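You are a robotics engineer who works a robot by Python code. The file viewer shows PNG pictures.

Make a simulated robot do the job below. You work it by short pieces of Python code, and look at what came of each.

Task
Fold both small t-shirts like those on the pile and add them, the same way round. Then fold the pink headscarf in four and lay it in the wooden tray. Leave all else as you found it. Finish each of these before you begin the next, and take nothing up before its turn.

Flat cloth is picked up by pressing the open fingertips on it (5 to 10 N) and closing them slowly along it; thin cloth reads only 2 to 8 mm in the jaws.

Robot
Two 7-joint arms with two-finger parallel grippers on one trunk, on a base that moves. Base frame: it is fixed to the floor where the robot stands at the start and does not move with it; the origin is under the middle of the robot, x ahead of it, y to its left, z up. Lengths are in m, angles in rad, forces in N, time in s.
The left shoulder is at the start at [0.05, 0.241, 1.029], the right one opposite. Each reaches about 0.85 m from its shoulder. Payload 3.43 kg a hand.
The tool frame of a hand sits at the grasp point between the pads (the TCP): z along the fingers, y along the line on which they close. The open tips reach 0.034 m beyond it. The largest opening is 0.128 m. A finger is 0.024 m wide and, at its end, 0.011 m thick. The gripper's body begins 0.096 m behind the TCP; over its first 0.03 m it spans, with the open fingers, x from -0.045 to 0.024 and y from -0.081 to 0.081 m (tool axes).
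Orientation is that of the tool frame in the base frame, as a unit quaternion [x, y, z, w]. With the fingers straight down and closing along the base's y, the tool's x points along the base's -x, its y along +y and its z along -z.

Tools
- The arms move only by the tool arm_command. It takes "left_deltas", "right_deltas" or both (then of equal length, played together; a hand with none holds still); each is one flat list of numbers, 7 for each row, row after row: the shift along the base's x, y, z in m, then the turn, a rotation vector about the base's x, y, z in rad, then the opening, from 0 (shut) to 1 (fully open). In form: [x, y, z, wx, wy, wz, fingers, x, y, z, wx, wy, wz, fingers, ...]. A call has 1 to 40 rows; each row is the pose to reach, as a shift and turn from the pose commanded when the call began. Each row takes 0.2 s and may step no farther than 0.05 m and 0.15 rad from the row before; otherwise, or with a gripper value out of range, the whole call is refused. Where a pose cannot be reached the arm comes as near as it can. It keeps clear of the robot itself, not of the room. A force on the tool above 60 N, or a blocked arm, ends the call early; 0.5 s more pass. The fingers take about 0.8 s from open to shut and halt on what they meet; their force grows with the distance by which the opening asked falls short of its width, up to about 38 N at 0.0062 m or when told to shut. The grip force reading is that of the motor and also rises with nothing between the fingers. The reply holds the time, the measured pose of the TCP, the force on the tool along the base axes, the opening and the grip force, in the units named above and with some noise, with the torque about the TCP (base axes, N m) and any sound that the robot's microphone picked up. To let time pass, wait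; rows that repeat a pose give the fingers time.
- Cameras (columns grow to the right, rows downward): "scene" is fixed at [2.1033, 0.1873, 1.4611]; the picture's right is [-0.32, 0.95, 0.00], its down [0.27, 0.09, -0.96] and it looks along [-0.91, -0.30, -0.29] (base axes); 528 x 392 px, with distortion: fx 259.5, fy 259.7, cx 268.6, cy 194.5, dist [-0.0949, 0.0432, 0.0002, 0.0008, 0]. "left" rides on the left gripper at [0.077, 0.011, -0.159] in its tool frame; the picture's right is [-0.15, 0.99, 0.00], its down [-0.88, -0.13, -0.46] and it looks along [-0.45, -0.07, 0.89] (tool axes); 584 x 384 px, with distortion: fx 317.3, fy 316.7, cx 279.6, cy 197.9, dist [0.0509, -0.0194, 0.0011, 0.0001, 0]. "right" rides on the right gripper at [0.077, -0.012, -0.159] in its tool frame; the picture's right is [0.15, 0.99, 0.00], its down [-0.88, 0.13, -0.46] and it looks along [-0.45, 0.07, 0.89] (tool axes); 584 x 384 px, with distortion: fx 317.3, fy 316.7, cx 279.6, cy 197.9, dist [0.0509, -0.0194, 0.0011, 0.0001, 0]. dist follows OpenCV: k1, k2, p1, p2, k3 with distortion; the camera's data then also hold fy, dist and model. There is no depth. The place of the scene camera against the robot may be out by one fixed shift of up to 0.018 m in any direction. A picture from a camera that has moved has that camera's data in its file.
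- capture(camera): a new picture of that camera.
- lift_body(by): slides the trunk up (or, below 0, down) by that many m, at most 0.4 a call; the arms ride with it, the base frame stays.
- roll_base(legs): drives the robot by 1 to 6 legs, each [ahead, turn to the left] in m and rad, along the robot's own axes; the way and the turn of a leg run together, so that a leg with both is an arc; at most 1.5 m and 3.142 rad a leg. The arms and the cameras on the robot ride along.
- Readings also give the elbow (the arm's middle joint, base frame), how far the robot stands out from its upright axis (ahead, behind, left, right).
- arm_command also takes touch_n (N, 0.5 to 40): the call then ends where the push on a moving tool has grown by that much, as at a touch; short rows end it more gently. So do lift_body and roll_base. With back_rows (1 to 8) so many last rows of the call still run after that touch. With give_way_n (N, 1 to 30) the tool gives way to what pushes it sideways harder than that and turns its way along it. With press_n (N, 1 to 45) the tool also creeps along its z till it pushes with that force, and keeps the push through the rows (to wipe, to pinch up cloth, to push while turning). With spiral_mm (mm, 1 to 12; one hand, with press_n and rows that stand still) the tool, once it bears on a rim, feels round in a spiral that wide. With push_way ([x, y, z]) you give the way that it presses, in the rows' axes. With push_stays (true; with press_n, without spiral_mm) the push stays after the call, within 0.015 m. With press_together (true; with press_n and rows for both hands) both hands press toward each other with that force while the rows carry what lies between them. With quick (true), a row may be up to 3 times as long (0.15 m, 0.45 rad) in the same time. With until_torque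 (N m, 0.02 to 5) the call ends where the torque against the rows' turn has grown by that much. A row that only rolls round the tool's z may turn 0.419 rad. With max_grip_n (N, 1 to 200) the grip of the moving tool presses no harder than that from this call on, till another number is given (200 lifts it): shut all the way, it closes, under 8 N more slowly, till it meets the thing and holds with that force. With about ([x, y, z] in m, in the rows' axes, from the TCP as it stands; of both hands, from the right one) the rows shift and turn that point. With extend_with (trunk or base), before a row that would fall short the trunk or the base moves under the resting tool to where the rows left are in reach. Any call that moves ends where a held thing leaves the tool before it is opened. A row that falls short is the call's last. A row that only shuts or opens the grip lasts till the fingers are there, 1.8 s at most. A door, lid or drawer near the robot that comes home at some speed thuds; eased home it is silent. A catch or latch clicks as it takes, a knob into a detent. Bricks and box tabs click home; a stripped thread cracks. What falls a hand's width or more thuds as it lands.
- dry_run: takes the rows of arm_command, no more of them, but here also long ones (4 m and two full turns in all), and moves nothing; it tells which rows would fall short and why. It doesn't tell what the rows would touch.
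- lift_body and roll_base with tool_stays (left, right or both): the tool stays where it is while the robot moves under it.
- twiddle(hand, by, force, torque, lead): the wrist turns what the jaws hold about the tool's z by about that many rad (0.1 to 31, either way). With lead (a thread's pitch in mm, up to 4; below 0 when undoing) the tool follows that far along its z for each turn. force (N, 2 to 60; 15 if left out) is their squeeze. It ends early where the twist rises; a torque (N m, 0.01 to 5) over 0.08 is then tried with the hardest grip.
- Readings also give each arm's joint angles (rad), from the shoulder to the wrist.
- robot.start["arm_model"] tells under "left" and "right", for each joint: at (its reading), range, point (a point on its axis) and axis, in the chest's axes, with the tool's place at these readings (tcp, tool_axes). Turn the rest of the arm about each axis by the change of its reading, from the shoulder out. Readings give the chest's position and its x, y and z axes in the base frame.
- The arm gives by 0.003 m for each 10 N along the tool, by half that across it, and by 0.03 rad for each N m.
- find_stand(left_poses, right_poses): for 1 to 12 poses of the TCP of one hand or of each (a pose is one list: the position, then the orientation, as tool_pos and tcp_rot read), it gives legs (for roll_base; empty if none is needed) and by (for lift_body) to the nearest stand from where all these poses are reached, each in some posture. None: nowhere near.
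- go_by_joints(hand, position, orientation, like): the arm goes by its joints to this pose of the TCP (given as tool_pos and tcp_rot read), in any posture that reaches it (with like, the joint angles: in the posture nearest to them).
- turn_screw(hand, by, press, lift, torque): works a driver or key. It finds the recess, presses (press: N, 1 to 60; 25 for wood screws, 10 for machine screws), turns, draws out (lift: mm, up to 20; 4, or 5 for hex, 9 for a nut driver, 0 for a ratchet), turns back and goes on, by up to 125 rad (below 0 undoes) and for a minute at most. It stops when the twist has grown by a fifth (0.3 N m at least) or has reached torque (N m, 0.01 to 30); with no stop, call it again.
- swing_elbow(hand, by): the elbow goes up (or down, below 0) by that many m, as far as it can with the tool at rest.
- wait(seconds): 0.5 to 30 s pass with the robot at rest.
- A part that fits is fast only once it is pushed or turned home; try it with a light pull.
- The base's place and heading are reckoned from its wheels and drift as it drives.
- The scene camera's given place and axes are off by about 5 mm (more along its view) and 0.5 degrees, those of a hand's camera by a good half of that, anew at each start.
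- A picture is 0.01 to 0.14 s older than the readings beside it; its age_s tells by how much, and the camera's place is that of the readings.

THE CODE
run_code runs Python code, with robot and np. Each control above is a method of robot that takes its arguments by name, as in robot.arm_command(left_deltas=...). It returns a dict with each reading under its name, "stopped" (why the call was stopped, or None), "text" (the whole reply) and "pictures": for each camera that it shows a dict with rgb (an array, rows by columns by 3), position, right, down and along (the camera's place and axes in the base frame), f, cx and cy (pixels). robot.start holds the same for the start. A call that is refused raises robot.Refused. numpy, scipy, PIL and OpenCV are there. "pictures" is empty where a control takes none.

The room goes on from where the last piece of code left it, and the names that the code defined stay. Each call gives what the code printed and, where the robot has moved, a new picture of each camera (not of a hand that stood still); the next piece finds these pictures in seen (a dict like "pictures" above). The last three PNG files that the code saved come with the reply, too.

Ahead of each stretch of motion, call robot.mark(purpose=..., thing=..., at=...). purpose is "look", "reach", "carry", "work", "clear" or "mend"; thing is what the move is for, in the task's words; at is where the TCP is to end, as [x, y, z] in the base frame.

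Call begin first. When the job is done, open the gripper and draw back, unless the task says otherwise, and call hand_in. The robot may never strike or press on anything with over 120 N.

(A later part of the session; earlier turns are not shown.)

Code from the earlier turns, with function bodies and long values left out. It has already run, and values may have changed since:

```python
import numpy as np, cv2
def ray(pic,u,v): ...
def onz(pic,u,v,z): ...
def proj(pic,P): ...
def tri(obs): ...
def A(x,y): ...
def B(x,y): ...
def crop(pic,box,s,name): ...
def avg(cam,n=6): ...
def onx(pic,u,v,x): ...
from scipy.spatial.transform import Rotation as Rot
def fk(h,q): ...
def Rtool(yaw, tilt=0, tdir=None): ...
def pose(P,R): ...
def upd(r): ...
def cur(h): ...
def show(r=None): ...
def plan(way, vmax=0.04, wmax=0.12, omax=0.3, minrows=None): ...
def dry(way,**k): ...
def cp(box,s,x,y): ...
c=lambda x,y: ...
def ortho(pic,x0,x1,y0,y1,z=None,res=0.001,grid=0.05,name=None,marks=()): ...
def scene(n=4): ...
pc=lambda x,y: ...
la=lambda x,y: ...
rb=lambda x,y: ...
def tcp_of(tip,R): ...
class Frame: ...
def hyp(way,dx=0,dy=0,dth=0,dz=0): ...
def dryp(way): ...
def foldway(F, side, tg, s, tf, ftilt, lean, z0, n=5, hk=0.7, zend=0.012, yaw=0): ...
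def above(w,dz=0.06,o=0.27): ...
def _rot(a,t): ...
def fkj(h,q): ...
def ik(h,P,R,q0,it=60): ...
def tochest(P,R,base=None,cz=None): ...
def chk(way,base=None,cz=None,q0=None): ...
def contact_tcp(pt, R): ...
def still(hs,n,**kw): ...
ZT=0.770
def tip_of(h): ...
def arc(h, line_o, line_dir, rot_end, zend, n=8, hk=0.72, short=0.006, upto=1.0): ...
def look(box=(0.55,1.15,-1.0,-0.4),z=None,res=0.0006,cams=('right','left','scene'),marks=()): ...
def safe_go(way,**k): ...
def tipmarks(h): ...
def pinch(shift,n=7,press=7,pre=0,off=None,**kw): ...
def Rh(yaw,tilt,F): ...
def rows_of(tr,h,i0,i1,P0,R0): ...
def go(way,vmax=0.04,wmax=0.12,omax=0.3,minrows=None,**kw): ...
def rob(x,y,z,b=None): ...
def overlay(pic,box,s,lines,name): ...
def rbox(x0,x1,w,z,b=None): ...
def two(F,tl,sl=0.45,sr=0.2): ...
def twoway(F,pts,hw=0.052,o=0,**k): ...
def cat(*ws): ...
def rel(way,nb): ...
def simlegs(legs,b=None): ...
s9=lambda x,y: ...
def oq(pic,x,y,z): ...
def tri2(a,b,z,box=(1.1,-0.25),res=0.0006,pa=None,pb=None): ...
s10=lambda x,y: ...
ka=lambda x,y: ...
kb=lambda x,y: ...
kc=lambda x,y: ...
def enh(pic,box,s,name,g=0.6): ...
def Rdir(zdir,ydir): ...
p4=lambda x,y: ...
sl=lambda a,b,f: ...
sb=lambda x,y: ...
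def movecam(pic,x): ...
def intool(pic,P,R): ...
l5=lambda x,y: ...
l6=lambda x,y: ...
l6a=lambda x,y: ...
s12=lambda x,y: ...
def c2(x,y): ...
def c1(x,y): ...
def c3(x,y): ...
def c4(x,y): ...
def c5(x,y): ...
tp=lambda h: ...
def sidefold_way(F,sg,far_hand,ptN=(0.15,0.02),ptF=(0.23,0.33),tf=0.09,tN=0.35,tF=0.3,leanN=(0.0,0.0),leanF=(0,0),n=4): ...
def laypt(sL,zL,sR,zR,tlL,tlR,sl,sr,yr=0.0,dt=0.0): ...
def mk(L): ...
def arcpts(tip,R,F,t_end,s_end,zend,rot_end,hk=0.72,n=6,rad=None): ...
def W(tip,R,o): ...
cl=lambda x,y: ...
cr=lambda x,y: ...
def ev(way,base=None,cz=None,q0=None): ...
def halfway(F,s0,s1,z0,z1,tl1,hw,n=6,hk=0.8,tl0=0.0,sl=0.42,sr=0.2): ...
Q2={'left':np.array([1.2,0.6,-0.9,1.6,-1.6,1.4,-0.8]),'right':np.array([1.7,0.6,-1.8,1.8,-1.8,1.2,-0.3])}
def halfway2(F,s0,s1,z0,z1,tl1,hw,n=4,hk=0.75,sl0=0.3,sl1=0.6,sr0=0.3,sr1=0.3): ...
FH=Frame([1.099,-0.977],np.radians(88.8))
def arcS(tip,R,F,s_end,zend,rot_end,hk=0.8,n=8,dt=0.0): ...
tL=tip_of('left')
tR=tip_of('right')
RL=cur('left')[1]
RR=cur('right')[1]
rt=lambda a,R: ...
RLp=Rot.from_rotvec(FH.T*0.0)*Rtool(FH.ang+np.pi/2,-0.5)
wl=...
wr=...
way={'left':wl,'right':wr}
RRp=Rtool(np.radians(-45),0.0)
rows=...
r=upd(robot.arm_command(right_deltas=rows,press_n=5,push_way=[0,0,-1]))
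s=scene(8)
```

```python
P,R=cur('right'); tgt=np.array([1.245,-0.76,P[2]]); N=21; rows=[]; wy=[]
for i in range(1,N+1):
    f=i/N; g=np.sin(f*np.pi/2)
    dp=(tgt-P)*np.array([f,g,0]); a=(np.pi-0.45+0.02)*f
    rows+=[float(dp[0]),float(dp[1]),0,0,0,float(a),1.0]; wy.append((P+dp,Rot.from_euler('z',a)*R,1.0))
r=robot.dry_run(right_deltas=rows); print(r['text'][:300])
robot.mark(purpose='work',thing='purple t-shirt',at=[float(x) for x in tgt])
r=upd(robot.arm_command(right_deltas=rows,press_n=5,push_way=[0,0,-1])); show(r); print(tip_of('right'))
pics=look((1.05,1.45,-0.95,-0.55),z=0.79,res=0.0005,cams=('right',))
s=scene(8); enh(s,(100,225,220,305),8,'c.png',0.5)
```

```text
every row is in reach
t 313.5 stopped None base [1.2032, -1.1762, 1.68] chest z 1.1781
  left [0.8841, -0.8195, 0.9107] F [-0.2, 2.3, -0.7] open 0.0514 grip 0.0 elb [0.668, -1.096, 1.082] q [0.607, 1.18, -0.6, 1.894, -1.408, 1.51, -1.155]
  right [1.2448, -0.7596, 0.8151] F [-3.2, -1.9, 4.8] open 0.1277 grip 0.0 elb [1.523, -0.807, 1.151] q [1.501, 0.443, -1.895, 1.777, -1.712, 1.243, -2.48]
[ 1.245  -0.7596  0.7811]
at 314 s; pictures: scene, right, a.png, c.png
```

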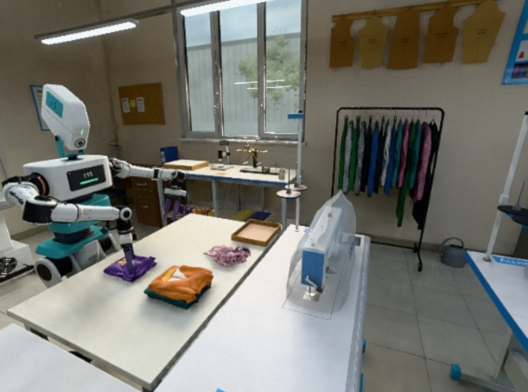

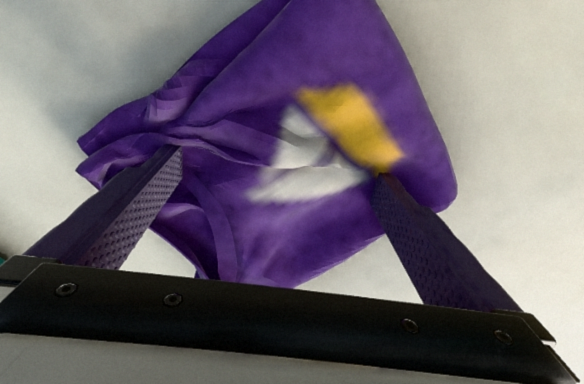

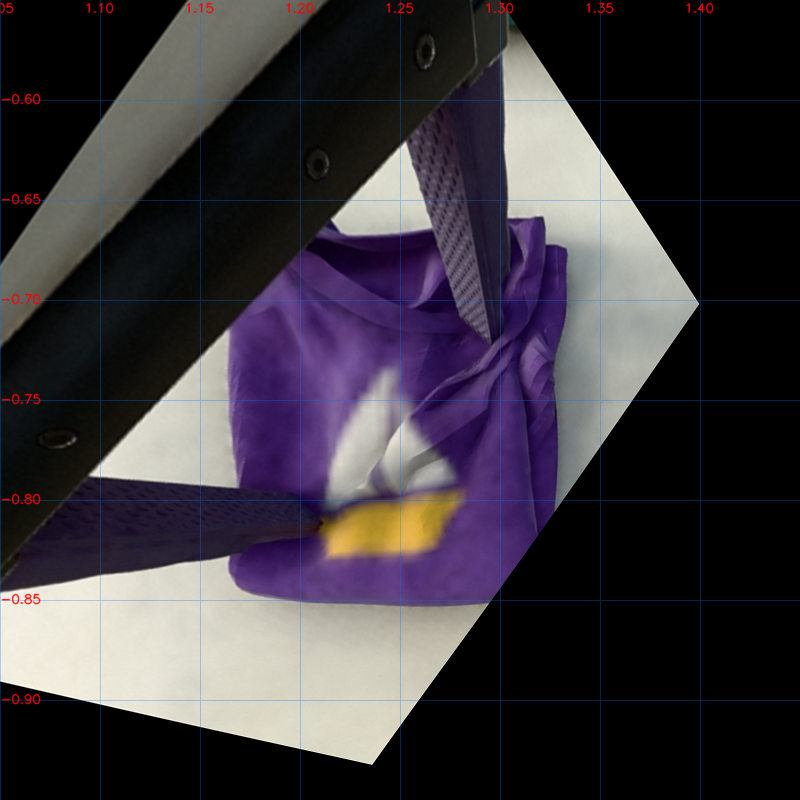

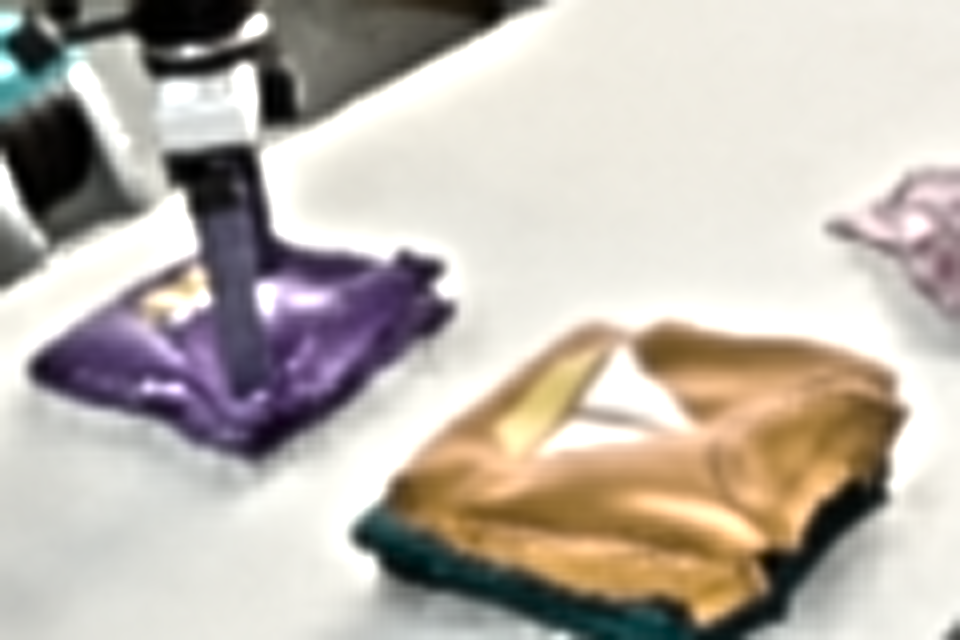

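```python
FP2=Frame([1.248,-0.852],np.radians(90))
FQ=Frame([1.305,-0.528],np.radians(91.0))
pick=twoway(FP2,[(0,0.024,0.86,0.0),(0,0.045,0.78,0.0),(0,0.08,0.86,0.2),(0.01,0.17,0.98,0.4)],hw=0.055,sl=0.42,sr=0.22)
layp=twoway(FQ,[(-0.01,0.08,1.05,0.6),(0,0.203,1.035,0.92),(0,0.203,0.995,0.92),(0,0.16,0.945,0.8),(0,0.115,0.90,0.7),(0,0.08,0.87,0.62),(0,0.05,0.862,0.58)],hw=0.056,sl=0.42,sr=0.22)
allw={h:pick[h]+layp[h] for h in pick}
for b_ in ([1.203,-1.176,1.68],[1.205,-1.14,1.53],[1.207,-1.13,1.47]):
  for cz in (1.178,1.13):
    print(b_,cz,ev(allw,b_,cz,Q2))
```

```text
[1.203, -1.176, 1.68] 1.178 (np.float64(0.092), np.float64(-0.27), (5, 'l', 4))
[1.203, -1.176, 1.68] 1.13 (np.float64(1.249), np.float64(-0.27), (8, 'l', 2))
[1.205, -1.14, 1.53] 1.178 (np.float64(0.0), np.float64(0.22), (0, 'l', 4))
[1.205, -1.14, 1.53] 1.13 (np.float64(0.0), np.float64(0.19), (0, 'l', 4))
[1.207, -1.13, 1.47] 1.178 (np.float64(0.0), np.float64(0.13), (0, 'l', 4))
[1.207, -1.13, 1.47] 1.13 (np.float64(0.0), np.float64(0.1), (0, 'l', 4))
at 314 s; pictures: none, as the robot has not moved
```

```python
nb=simlegs([[0.036,-0.15]])
hov=rel(twoway(FP2,[(0,0.024,0.865,0.0)],hw=0.055,o=0.43,sl=0.42,sr=0.22),nb)
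P,R=cur('right'); PL,RL=cur('left')
way={'right':[(P+[0,0,0.055],R,0.95),(np.array([1.29,-0.80,0.91]),Rot.from_euler('z',-1.3)*R,0.6)]+hov['right'],
     'left':[(PL+[0.01,0,0.0],RL,0.43),(PL+[0.08,-0.01,0.0],RL,0.43)]+hov['left']}
robot.mark(purpose='reach',thing='purple t-shirt',at=[1.31,-0.828,0.898])
r=safe_go(way,vmax=[0.025,0.04,0.04],wmax=0.14); show(r)
r=upd(robot.roll_base(legs=[[0.036,-0.15]])); show(r)
print(tip_of('left'),tip_of('right'))
pics=look((1.08,1.48,-0.95,-0.45),z=0.79,res=0.0005,cams=('right','left'))
s=scene(8); enh(s,(100,225,220,305),8,'c.png',0.5)
```

```text
[ 1.202  -1.1403  1.53  ]
19 rows: every row is in reach
t 317.9 stopped None base [1.2031, -1.1762, 1.68] chest z 1.1783
  left [1.1339, -0.8703, 0.8955] F [-0.4, 1.6, 0.4] open 0.0542 grip 0.0 elb [0.779, -0.982, 0.99] q [0.747, 0.592, -0.981, 2.29, -2.016, 1.592, -0.127]
  right [1.2636, -0.8522, 0.8958] F [-2.5, -0.3, -0.5] open 0.0549 grip 0.1 elb [1.611, -0.848, 1.177] q [1.583, 0.761, -1.787, 2.281, -1.686, 1.189, -0.087]
t 319.2 stopped None base [1.2056, -1.1423, 1.52] chest z 1.1783
  left [1.1807, -0.8285, 0.8956] F [1.2, 0.3, -0.8] open 0.0542 grip 0.2 elb [0.813, -0.885, 0.99] q [0.747, 0.593, -0.981, 2.292, -2.016, 1.592, -0.127]
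  right [1.3126, -0.8302, 0.8952] F [-1.7, 0.1, -1.6] open 0.0549 grip 0.1 elb [1.657, -0.879, 1.177] q [1.581, 0.764, -1.787, 2.281, -1.686, 1.189, -0.094]
[ 1.1947 -0.8284  0.8646] [ 1.3052 -0.83    0.862 ]
at 319 s; pictures: scene, right, left, a.png, b.png, c.png
```

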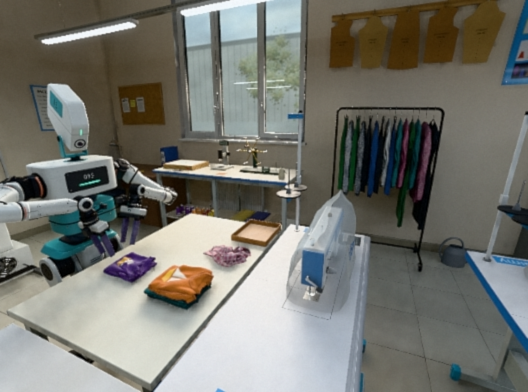

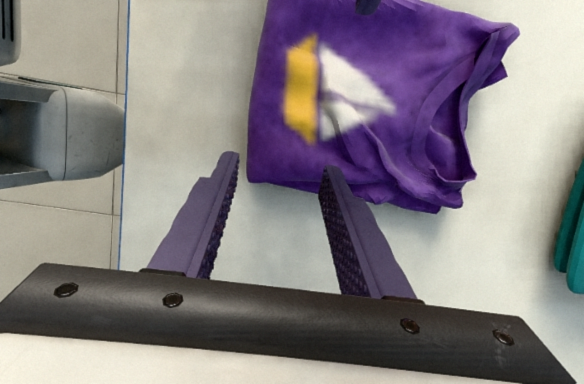

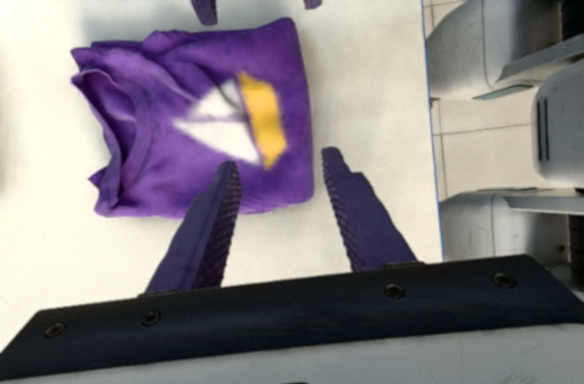

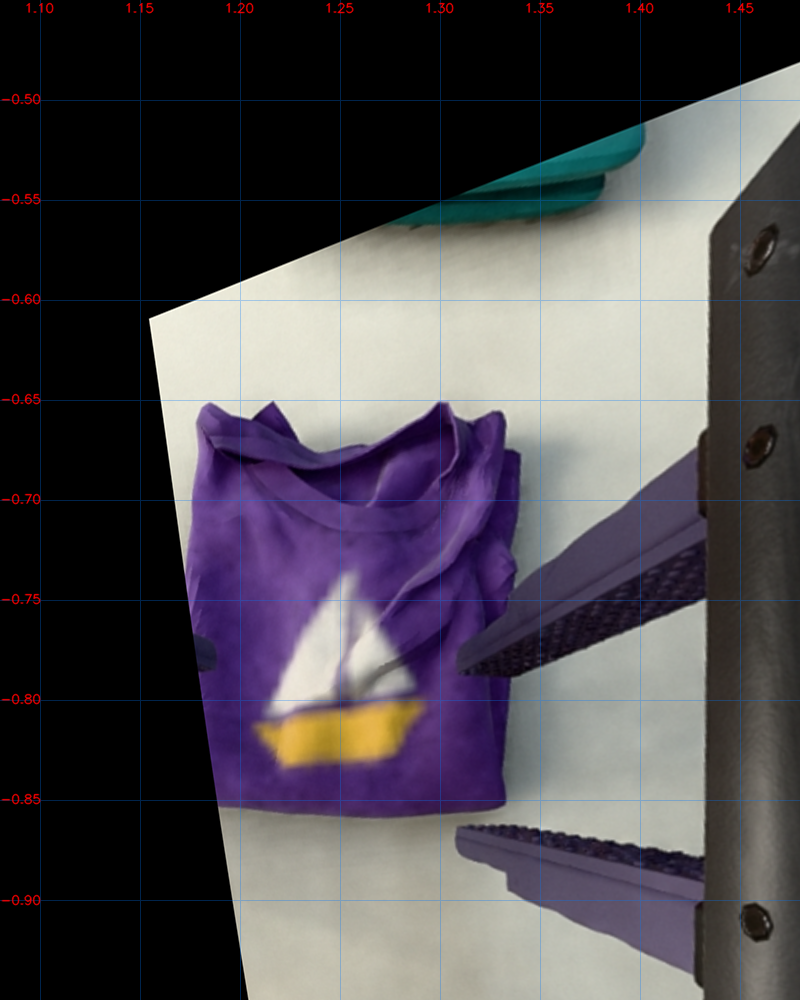

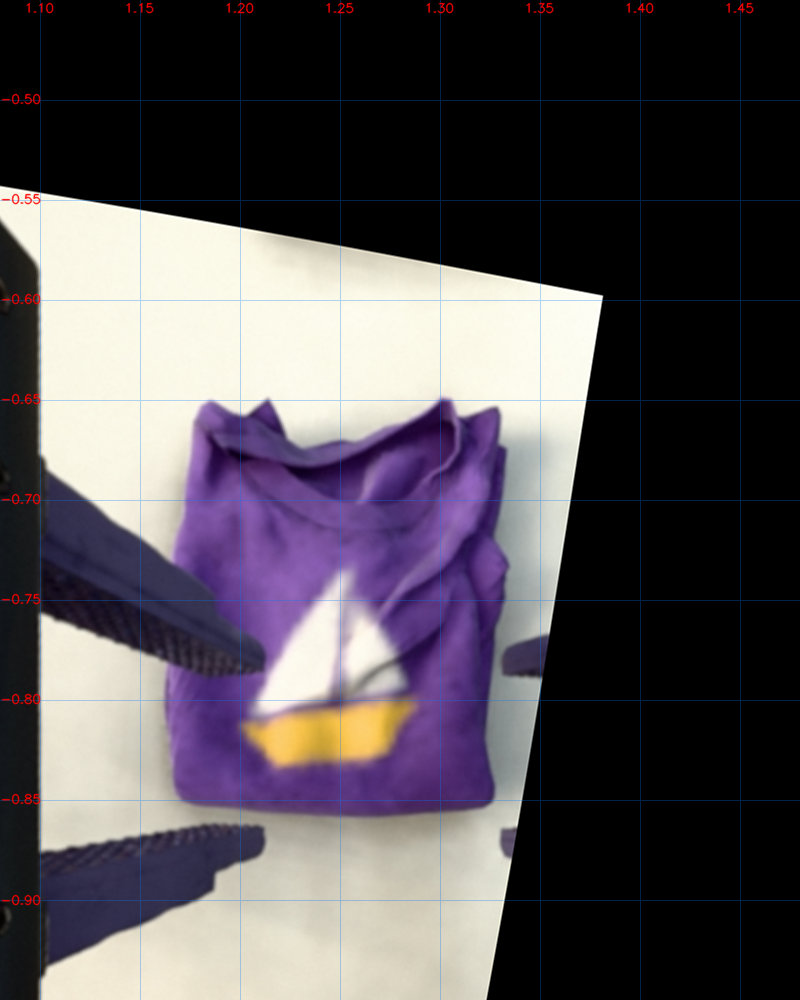

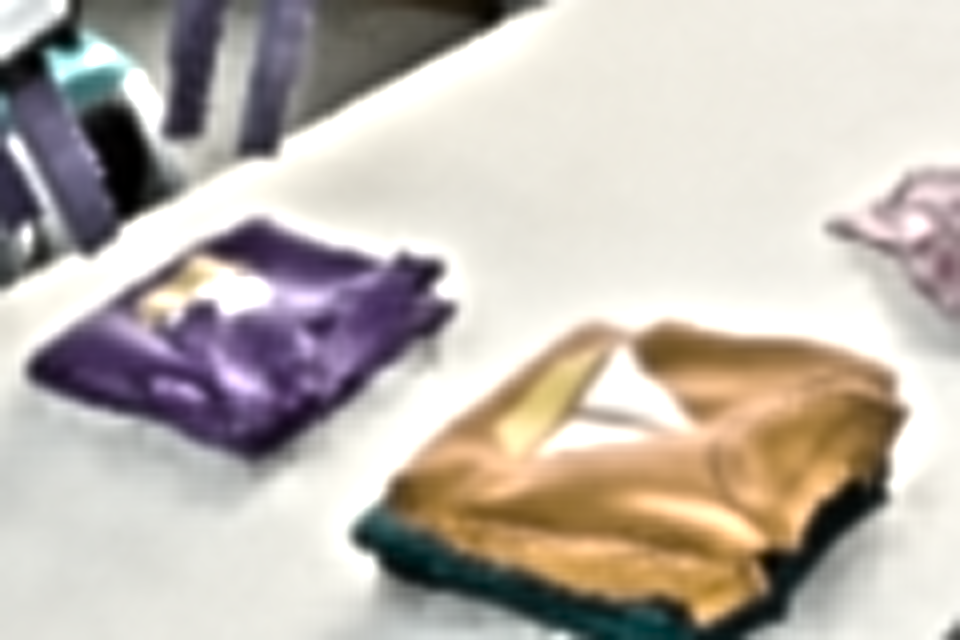

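```python
FP2=Frame([1.250,-0.856],np.radians(89.5))
RL0,RR0=two(FP2,0.0,sl=0.42,sr=0.22)
pL=np.array([1.190,-0.8315,0]); pR=np.array([1.309,-0.8335,0])
down={'left':[(contact_tcp(pL+[0,0,ZT+0.022],RL0),RL0,0.43)],'right':[(contact_tcp(pR+[0,0,ZT+0.022],RR0),RR0,0.43)]}
robot.mark(purpose='reach',thing='purple t-shirt',at=[float(x) for x in down['right'][0][0]])
r=safe_go(down,vmax=0.025); show(r)
if not r['stopped']:
    r=pinch({'left':FP2.S*0.022,'right':FP2.S*0.022},n=8,pre=5,off={'left':[0,0,-0.006],'right':[0,0,-0.006]}); show(r)
    tL=tip_of('left'); tR=tip_of('right'); print(tL,tR,FP2.inv(tL),FP2.inv(tR))
    L=avg('left',4); Rr=avg('right',4)
    enh(L,(0,0,450,280),2.3,'a.png',0.8); enh(Rr,(130,0,584,280),2.3,'b.png',0.6)
```

```text
3 rows: every row is in reach
t 320.4 stopped None base [1.2055, -1.1421, 1.52] chest z 1.1783
  left [1.1842, -0.8319, 0.8259] F [1.0, 1.8, 0.1] open 0.0542 grip 0.0 elb [0.806, -0.913, 0.97] q [0.621, 0.616, -1.082, 2.204, -2.171, 1.44, -0.232]
  right [1.3072, -0.8336, 0.8268] F [0.2, -1.2, -0.5] open 0.0549 grip 0.1 elb [1.646, -0.873, 1.137] q [1.428, 0.717, -1.876, 2.213, -1.895, 1.103, -0.065]
t 328.4 stopped None base [1.2055, -1.1421, 1.52] chest z 1.1783
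  left [1.185, -0.8109, 0.8135] F [1.4, -0.3, 5.7] open 0.008 grip 34.5 elb [0.81, -0.909, 0.971] q [0.635, 0.604, -1.082, 2.112, -2.152, 1.401, -0.302]
  right [1.3068, -0.8127, 0.8129] F [-2.8, -2.3, 7.0] open 0.0095 grip 38.0 elb [1.641, -0.87, 1.13] q [1.401, 0.695, -1.869, 2.112, -1.868, 1.077, -0.147]
[ 1.199  -0.8111  0.7825] [ 1.2993 -0.8127  0.7797] [-0.0514  0.0445] [0.0489 0.0437]
at 329 s; pictures: scene, right, left, a.png, b.png
```

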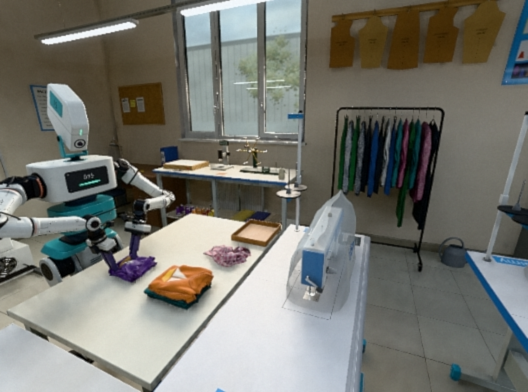

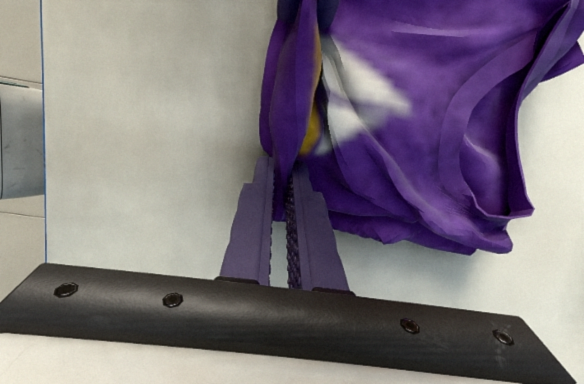

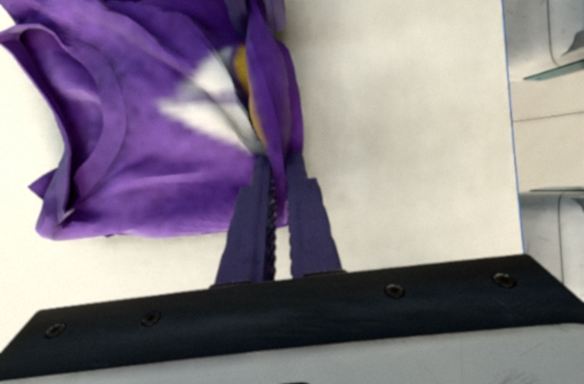

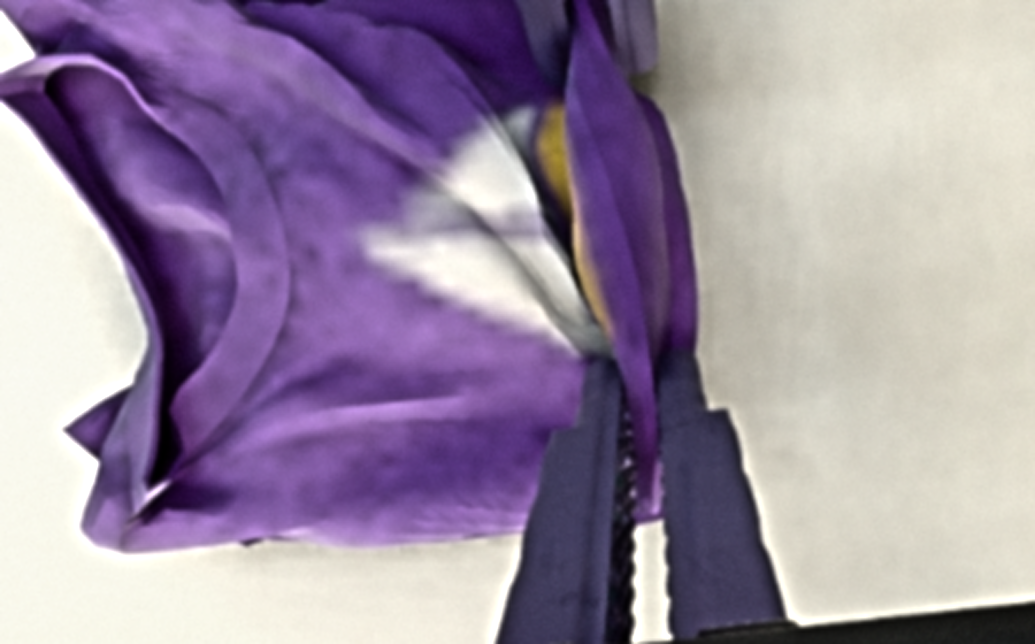

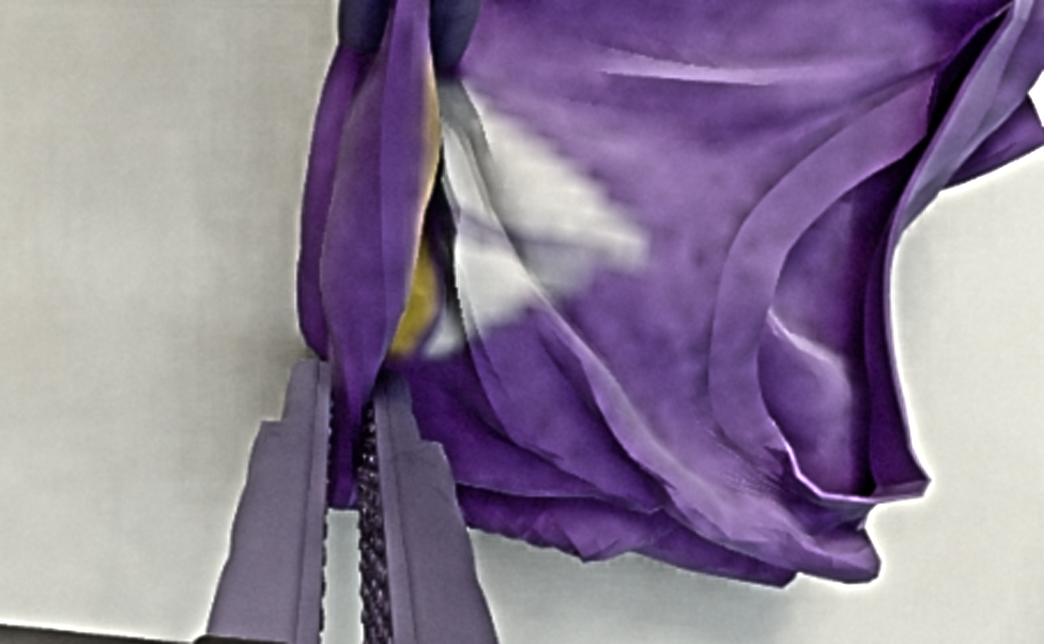

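```python
HWp=0.0515
up=twoway(FP2,[(-0.001,0.062,0.835,0.12),(0.0,0.11,0.91,0.3),(0.015,0.19,0.99,0.45)],hw=HWp,sl=0.42,sr=0.22)
ov=twoway(FQ,[(-0.01,0.04,1.055,0.6)],hw=HWp,sl=0.42,sr=0.22)
way={h:up[h]+ov[h] for h in up}
robot.mark(purpose='carry',thing='purple t-shirt',at=[float(x) for x in ov['right'][0][0]])
r=safe_go(way,vmax=0.028); show(r)
pics=look((1.1,1.5,-0.68,-0.2),z=0.80,res=0.0006,cams=('right','left'))
s=scene(8); enh(s,(120,180,240,320),7,'c.png',0.5)
```

```text
16 rows: every row is in reach
t 332.4 stopped None base [1.2055, -1.1421, 1.52] chest z 1.1782
  left [1.2289, -0.5057, 1.0778] F [2.2, 1.5, 0.8] open 0.0077 grip 33.1 elb [0.918, -0.781, 1.117] q [1.328, 0.246, -0.927, 1.401, -2.19, 1.414, -0.695]
  right [1.3542, -0.5047, 1.0788] F [-4.6, 0.5, -3.7] open 0.0088 grip 38.3 elb [1.613, -0.85, 1.228] q [1.758, 0.586, -1.564, 1.45, -1.702, 1.126, -0.784]
at 333 s; pictures: scene, right, left, a.png, b.png, c.png
```

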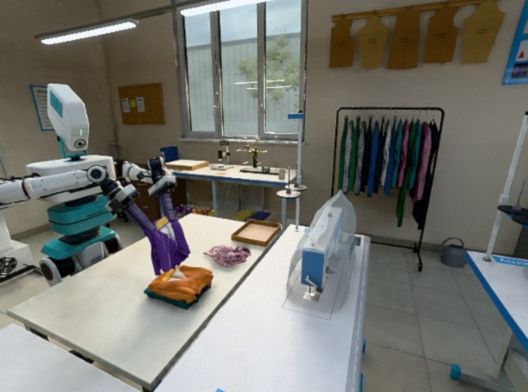

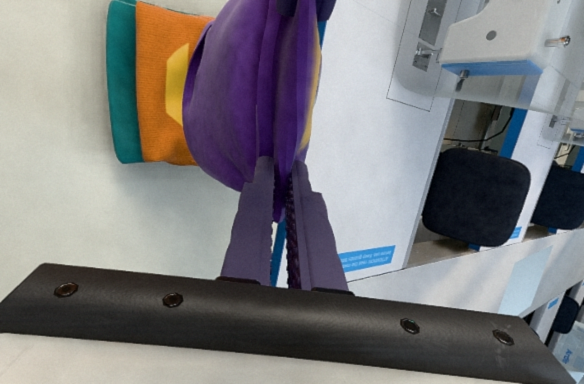

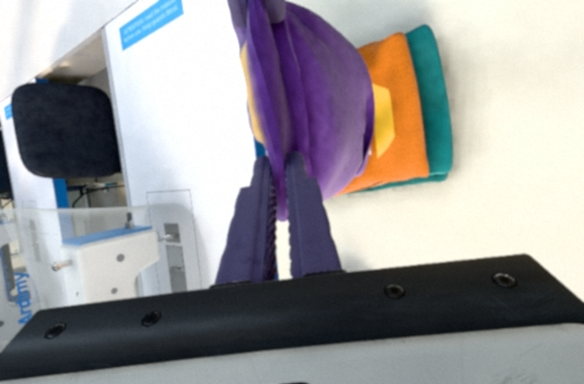

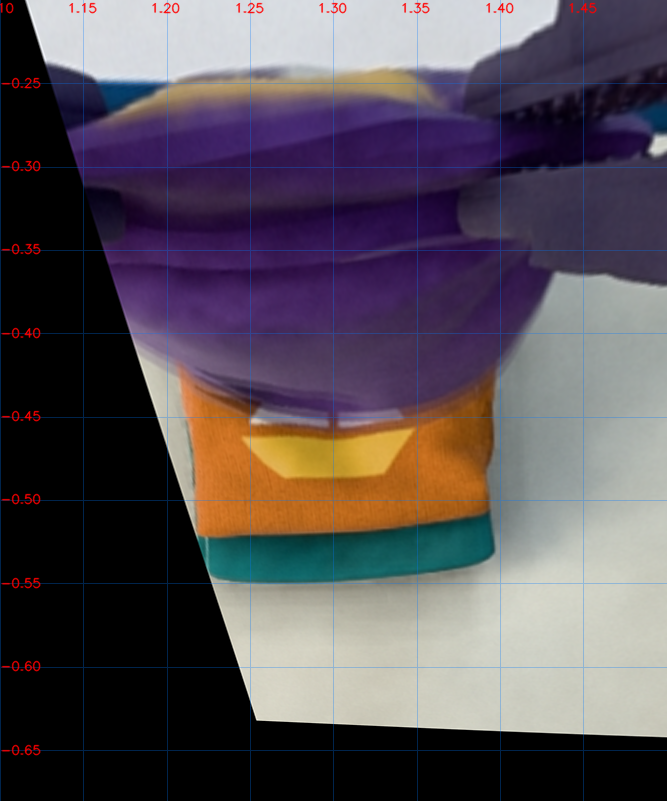

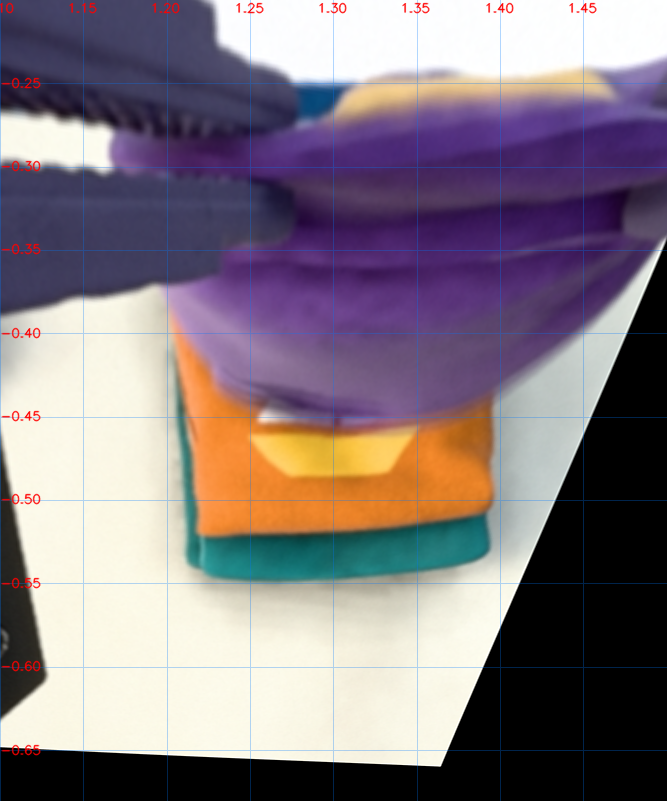

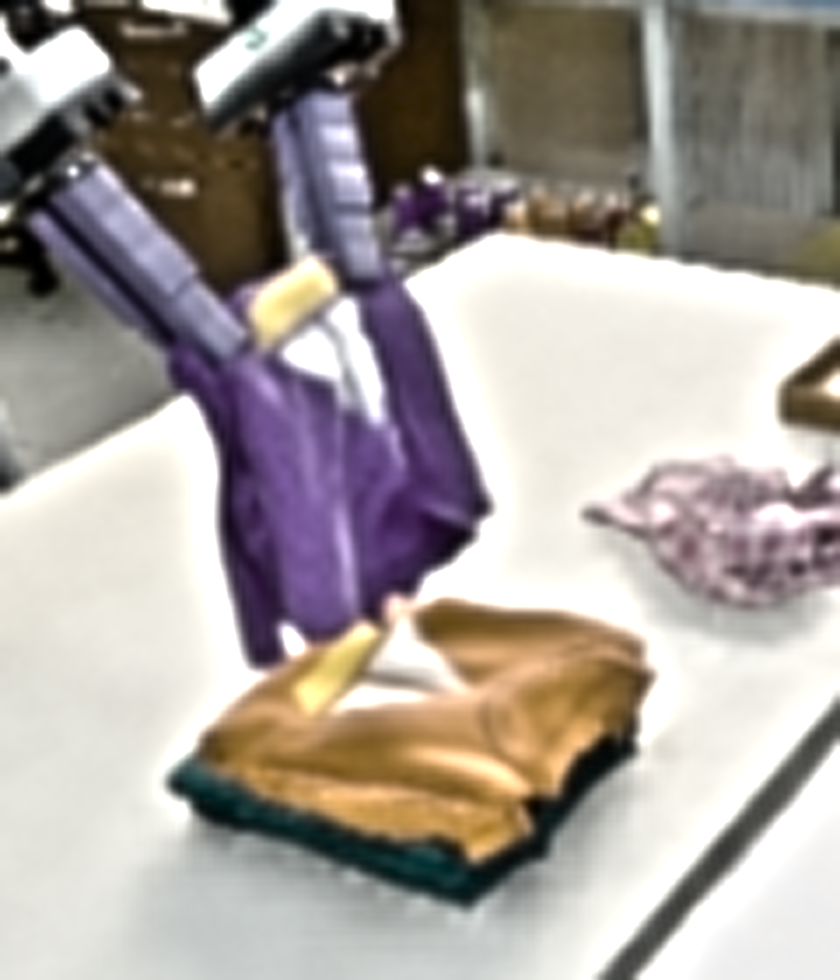

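```python
print(tip_of('left'),tip_of('right'))
print(proj(s,tip_of('right')),120+215/7,180+365/7)
for nm,(x,y),xs in [('hem R',(258,665),(1.35,1.38)),('neck R',(345,640),(1.33,1.36)),('neck L',(490,512),(1.21,1.24))]:
    print(nm,[onx(s,120+x/7,180+y/7,xx).round(3) for xx in xs])
Rr=pics['right']; L=pics['left']
print(tri([(Rr,182,115),(L,373,118)]))
enh(L,(220,0,470,230),4,'a.png',0.8); enh(Rr,(90,0,340,230),4,'b.png',0.6)
```

```text
[ 1.2424 -0.4882  1.052 ] [ 1.3465 -0.4862  1.0513]
[[153.1565 229.8851]] 150.71428571428572 232.14285714285714
hem R [array([ 1.35 , -0.5  ,  0.853]), array([ 1.38 , -0.468,  0.88 ])]
neck R [array([ 1.33 , -0.452,  0.869]), array([ 1.36 , -0.423,  0.894])]
neck L [array([ 1.21 , -0.436,  0.892]), array([ 1.24 , -0.412,  0.912])]
(array([ 1.3383, -0.3735,  0.5562]), [array([1.2, 0.1]), array([ 1.2, -0.3])])
at 333 s; pictures: a.png, b.png
```

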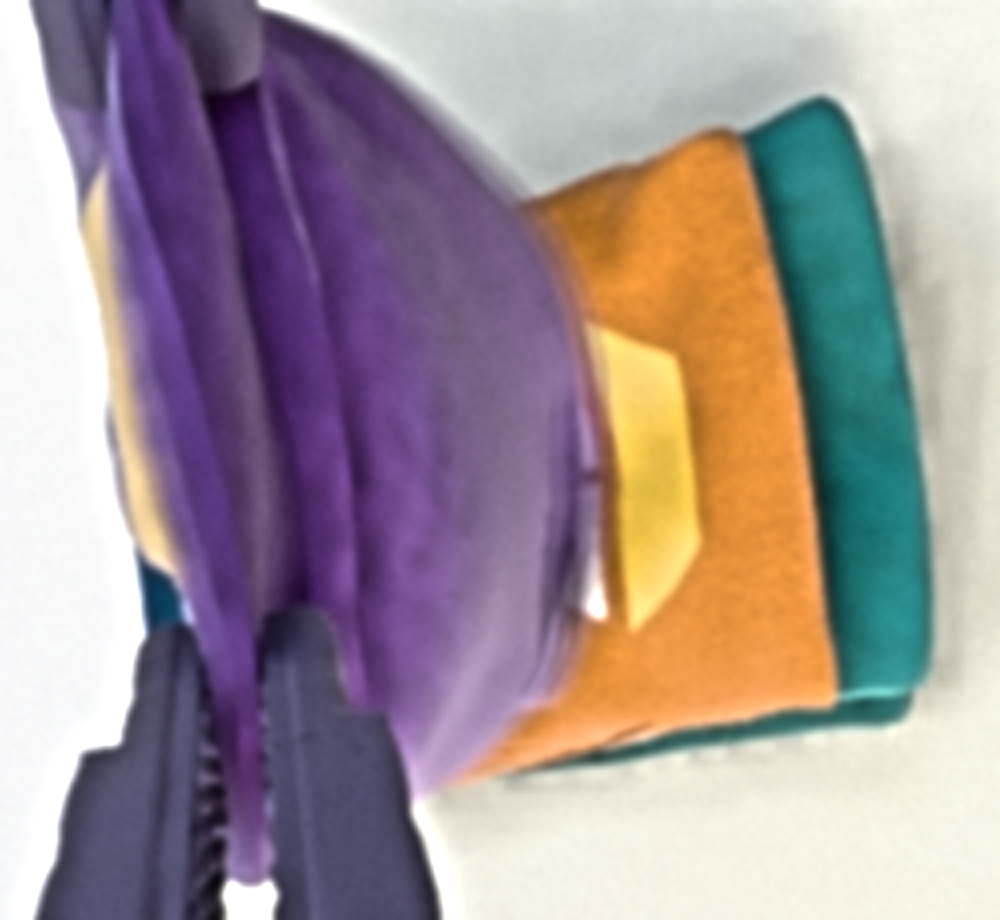

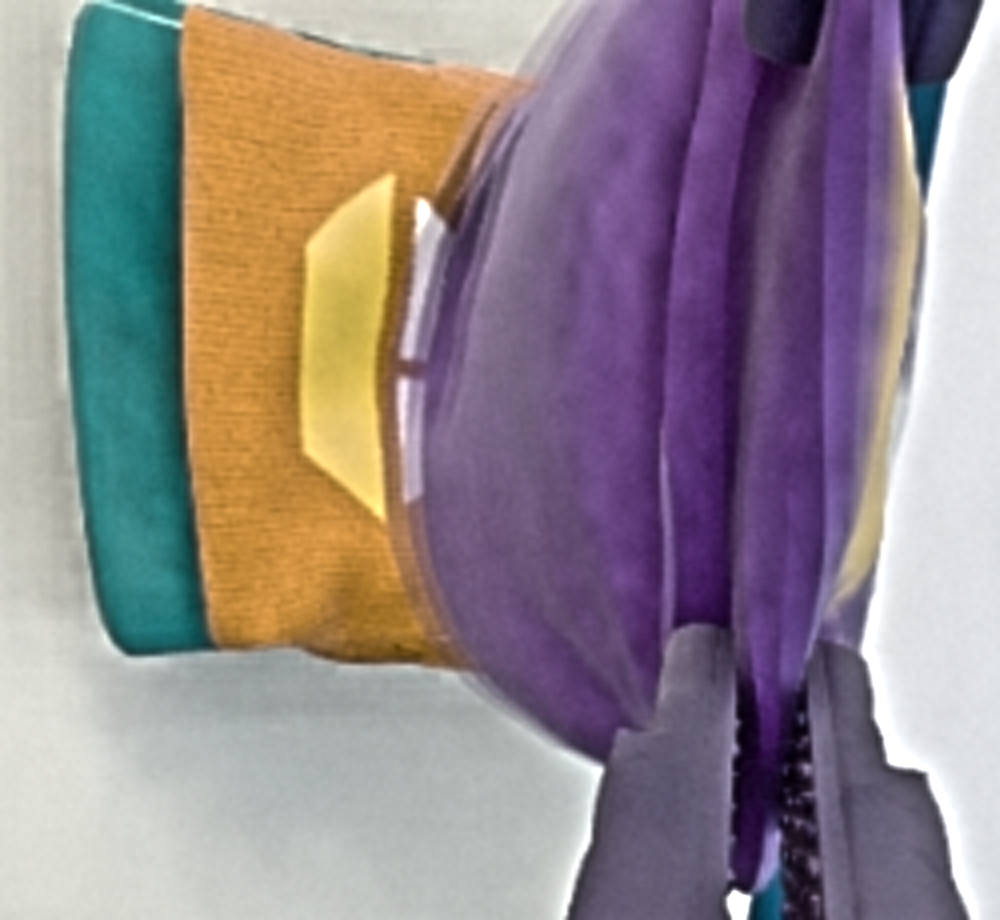

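```python
FQ=Frame([1.306,-0.535],np.radians(92.3))
layp=twoway(FQ,[(0,0.14,1.06,0.78),(0,0.205,1.04,0.9),(0,0.205,1.003,0.9),(0,0.16,0.953,0.8),(0,0.115,0.908,0.7),(0,0.075,0.877,0.62),(0,0.046,0.865,0.58)],hw=HWp,sl=0.42,sr=0.22)
robot.mark(purpose='carry',thing='purple t-shirt',at=[float(x) for x in layp['right'][-1][0]])
r=safe_go(layp,vmax=[0.03,0.025,0.016,0.018,0.018,0.018,0.015]); show(r)
print(tip_of('left'),tip_of('right'))
pics=look((1.1,1.5,-0.62,-0.22),z=0.85,res=0.0005,cams=('right','left'))
s=scene(8); enh(s,(120,220,240,320),8,'c.png',0.5)
```

```text
20 rows: every row is in reach
t 337.9 stopped None base [1.2056, -1.1421, 1.52] chest z 1.1783
  left [1.2397, -0.5088, 0.8899] F [2.8, -0.2, 0.3] open 0.0077 grip 32.4 elb [0.9149, -0.817, 1.024] q [1.007, 0.257, -1.056, 1.368, -2.421, 1.087, -0.665]
  right [1.3643, -0.5052, 0.8934] F [-3.1, 2.8, -1.3] open 0.0088 grip 38.0 elb [1.617, -0.85, 1.145] q [1.457, 0.602, -1.693, 1.442, -1.95, 0.812, -0.724]
[ 1.2529 -0.491   0.8641] [ 1.3563 -0.4871  0.8658]
at 338 s; pictures: scene, right, left, a.png, b.png, c.png
```

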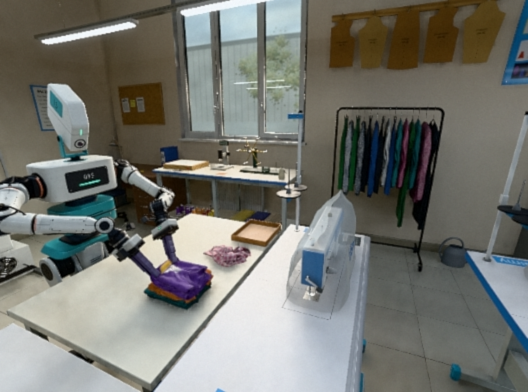

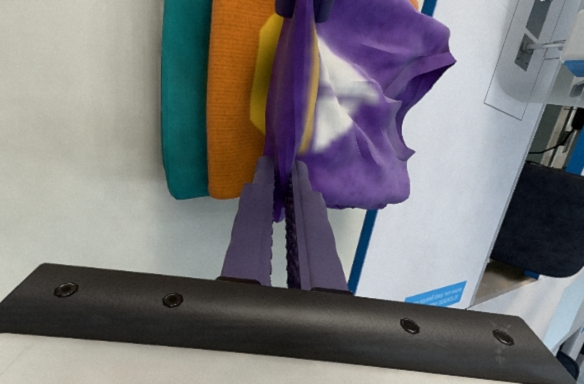

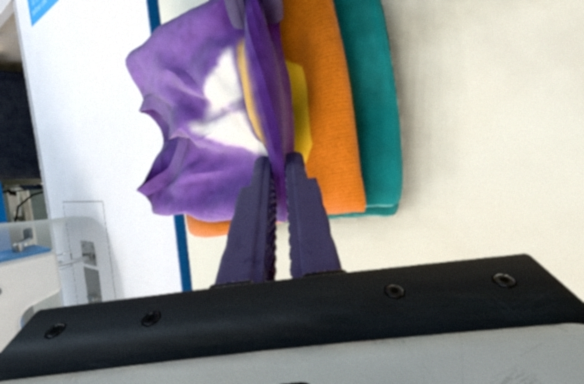

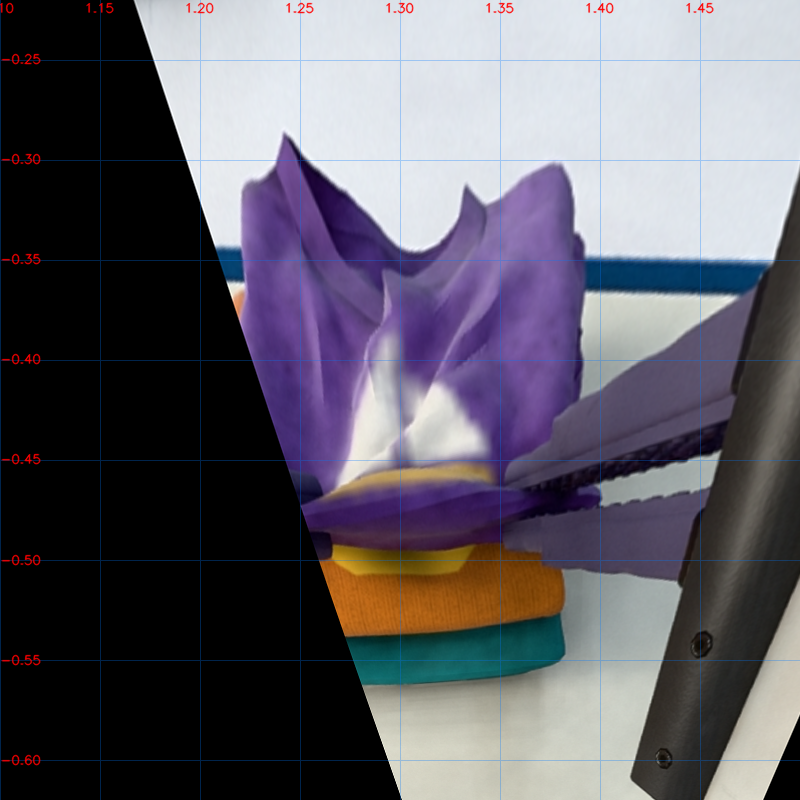

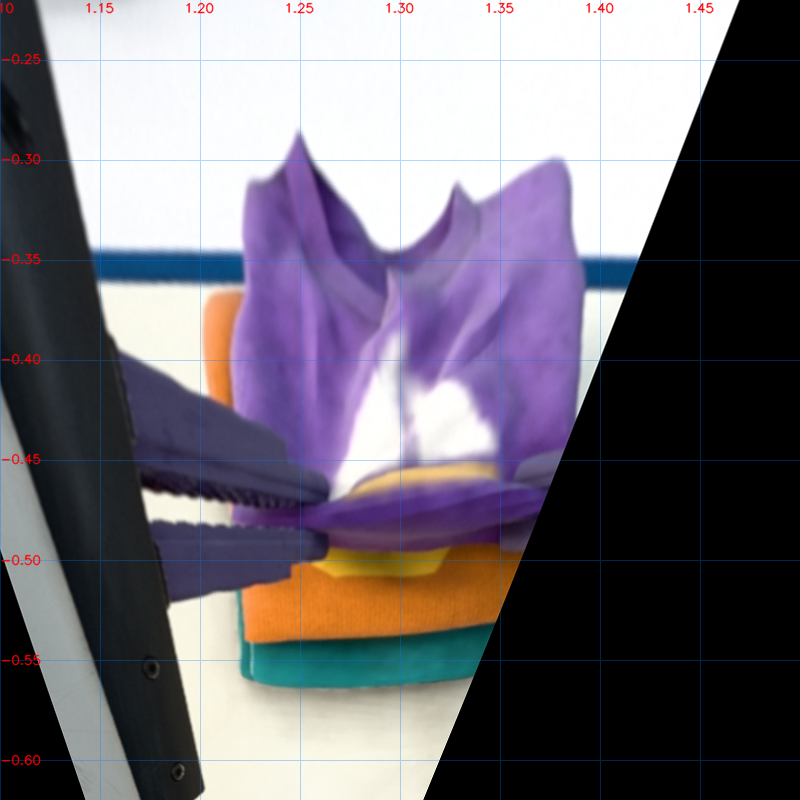

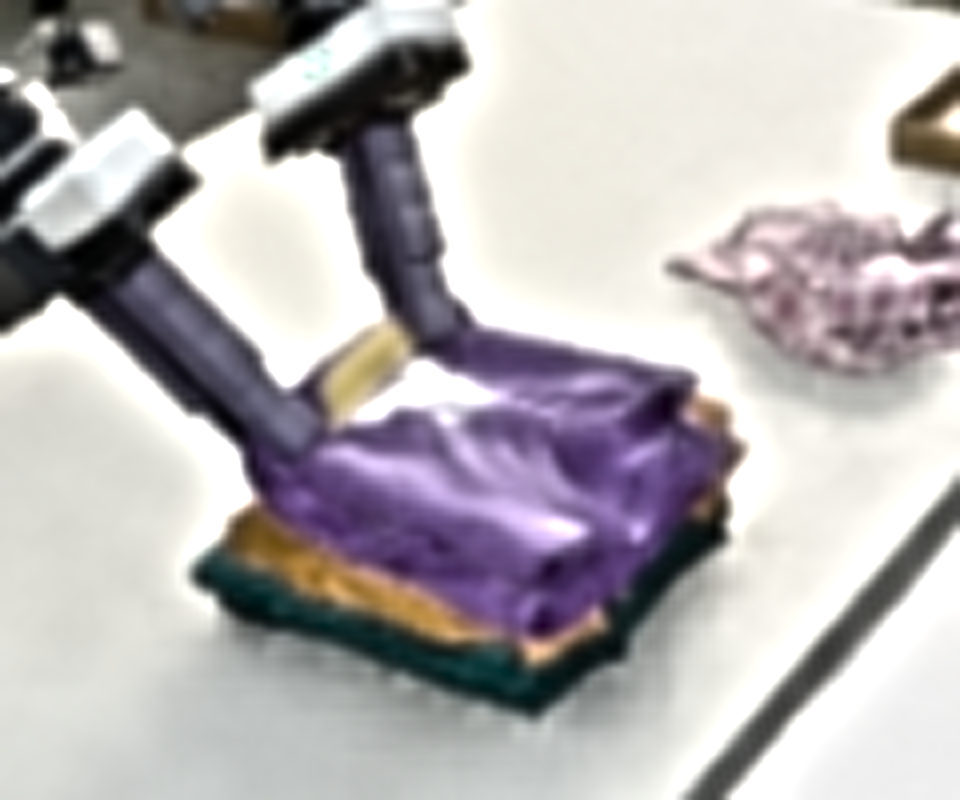

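```python
w1=twoway(FQ,[(0,0.028,0.872,0.5)],hw=HWp,o=0.4,sl=0.42,sr=0.22)
w2=twoway(FQ,[(0,-0.02,0.897,0.45)],hw=HWp+0.003,o=0.5,sl=0.42,sr=0.22)
w3=twoway(FQ,[(-0.01,-0.06,0.98,0.45)],hw=0.075,o=0.5,sl=0.42,sr=0.25)
way={h:w1[h]+w2[h]+w3[h] for h in w1}
robot.mark(purpose='clear',thing='purple t-shirt',at=[float(x) for x in w3['right'][0][0]])
r=safe_go(way,vmax=[0.01,0.016,0.035],minrows=[4,0,0]); show(r)
pics=look((1.1,1.5,-0.62,-0.22),z=0.85,res=0.0005,cams=('right','left'))
s=scene(8); enh(s,(120,220,240,320),8,'c.png',0.5)
```

```text
11 rows: every row is in reach
t 340.6 stopped None base [1.2055, -1.1421, 1.52] chest z 1.1797
  left [1.2092, -0.612, 1.0083] F [1.8, 0.7, -0.7] open 0.0637 grip 0.1 elb [0.873, -0.81, 1.06] q [1.11, 0.393, -0.925, 1.831, -2.192, 1.548, -0.442]
  right [1.3824, -0.6058, 1.0094] F [-2.5, 1.8, -1.3] open 0.0644 grip 0.0 elb [1.674, -0.898, 1.203] q [1.677, 0.845, -1.593, 1.827, -1.681, 1.129, -0.7]
at 341 s; pictures: scene, right, left, a.png, b.png, c.png
```

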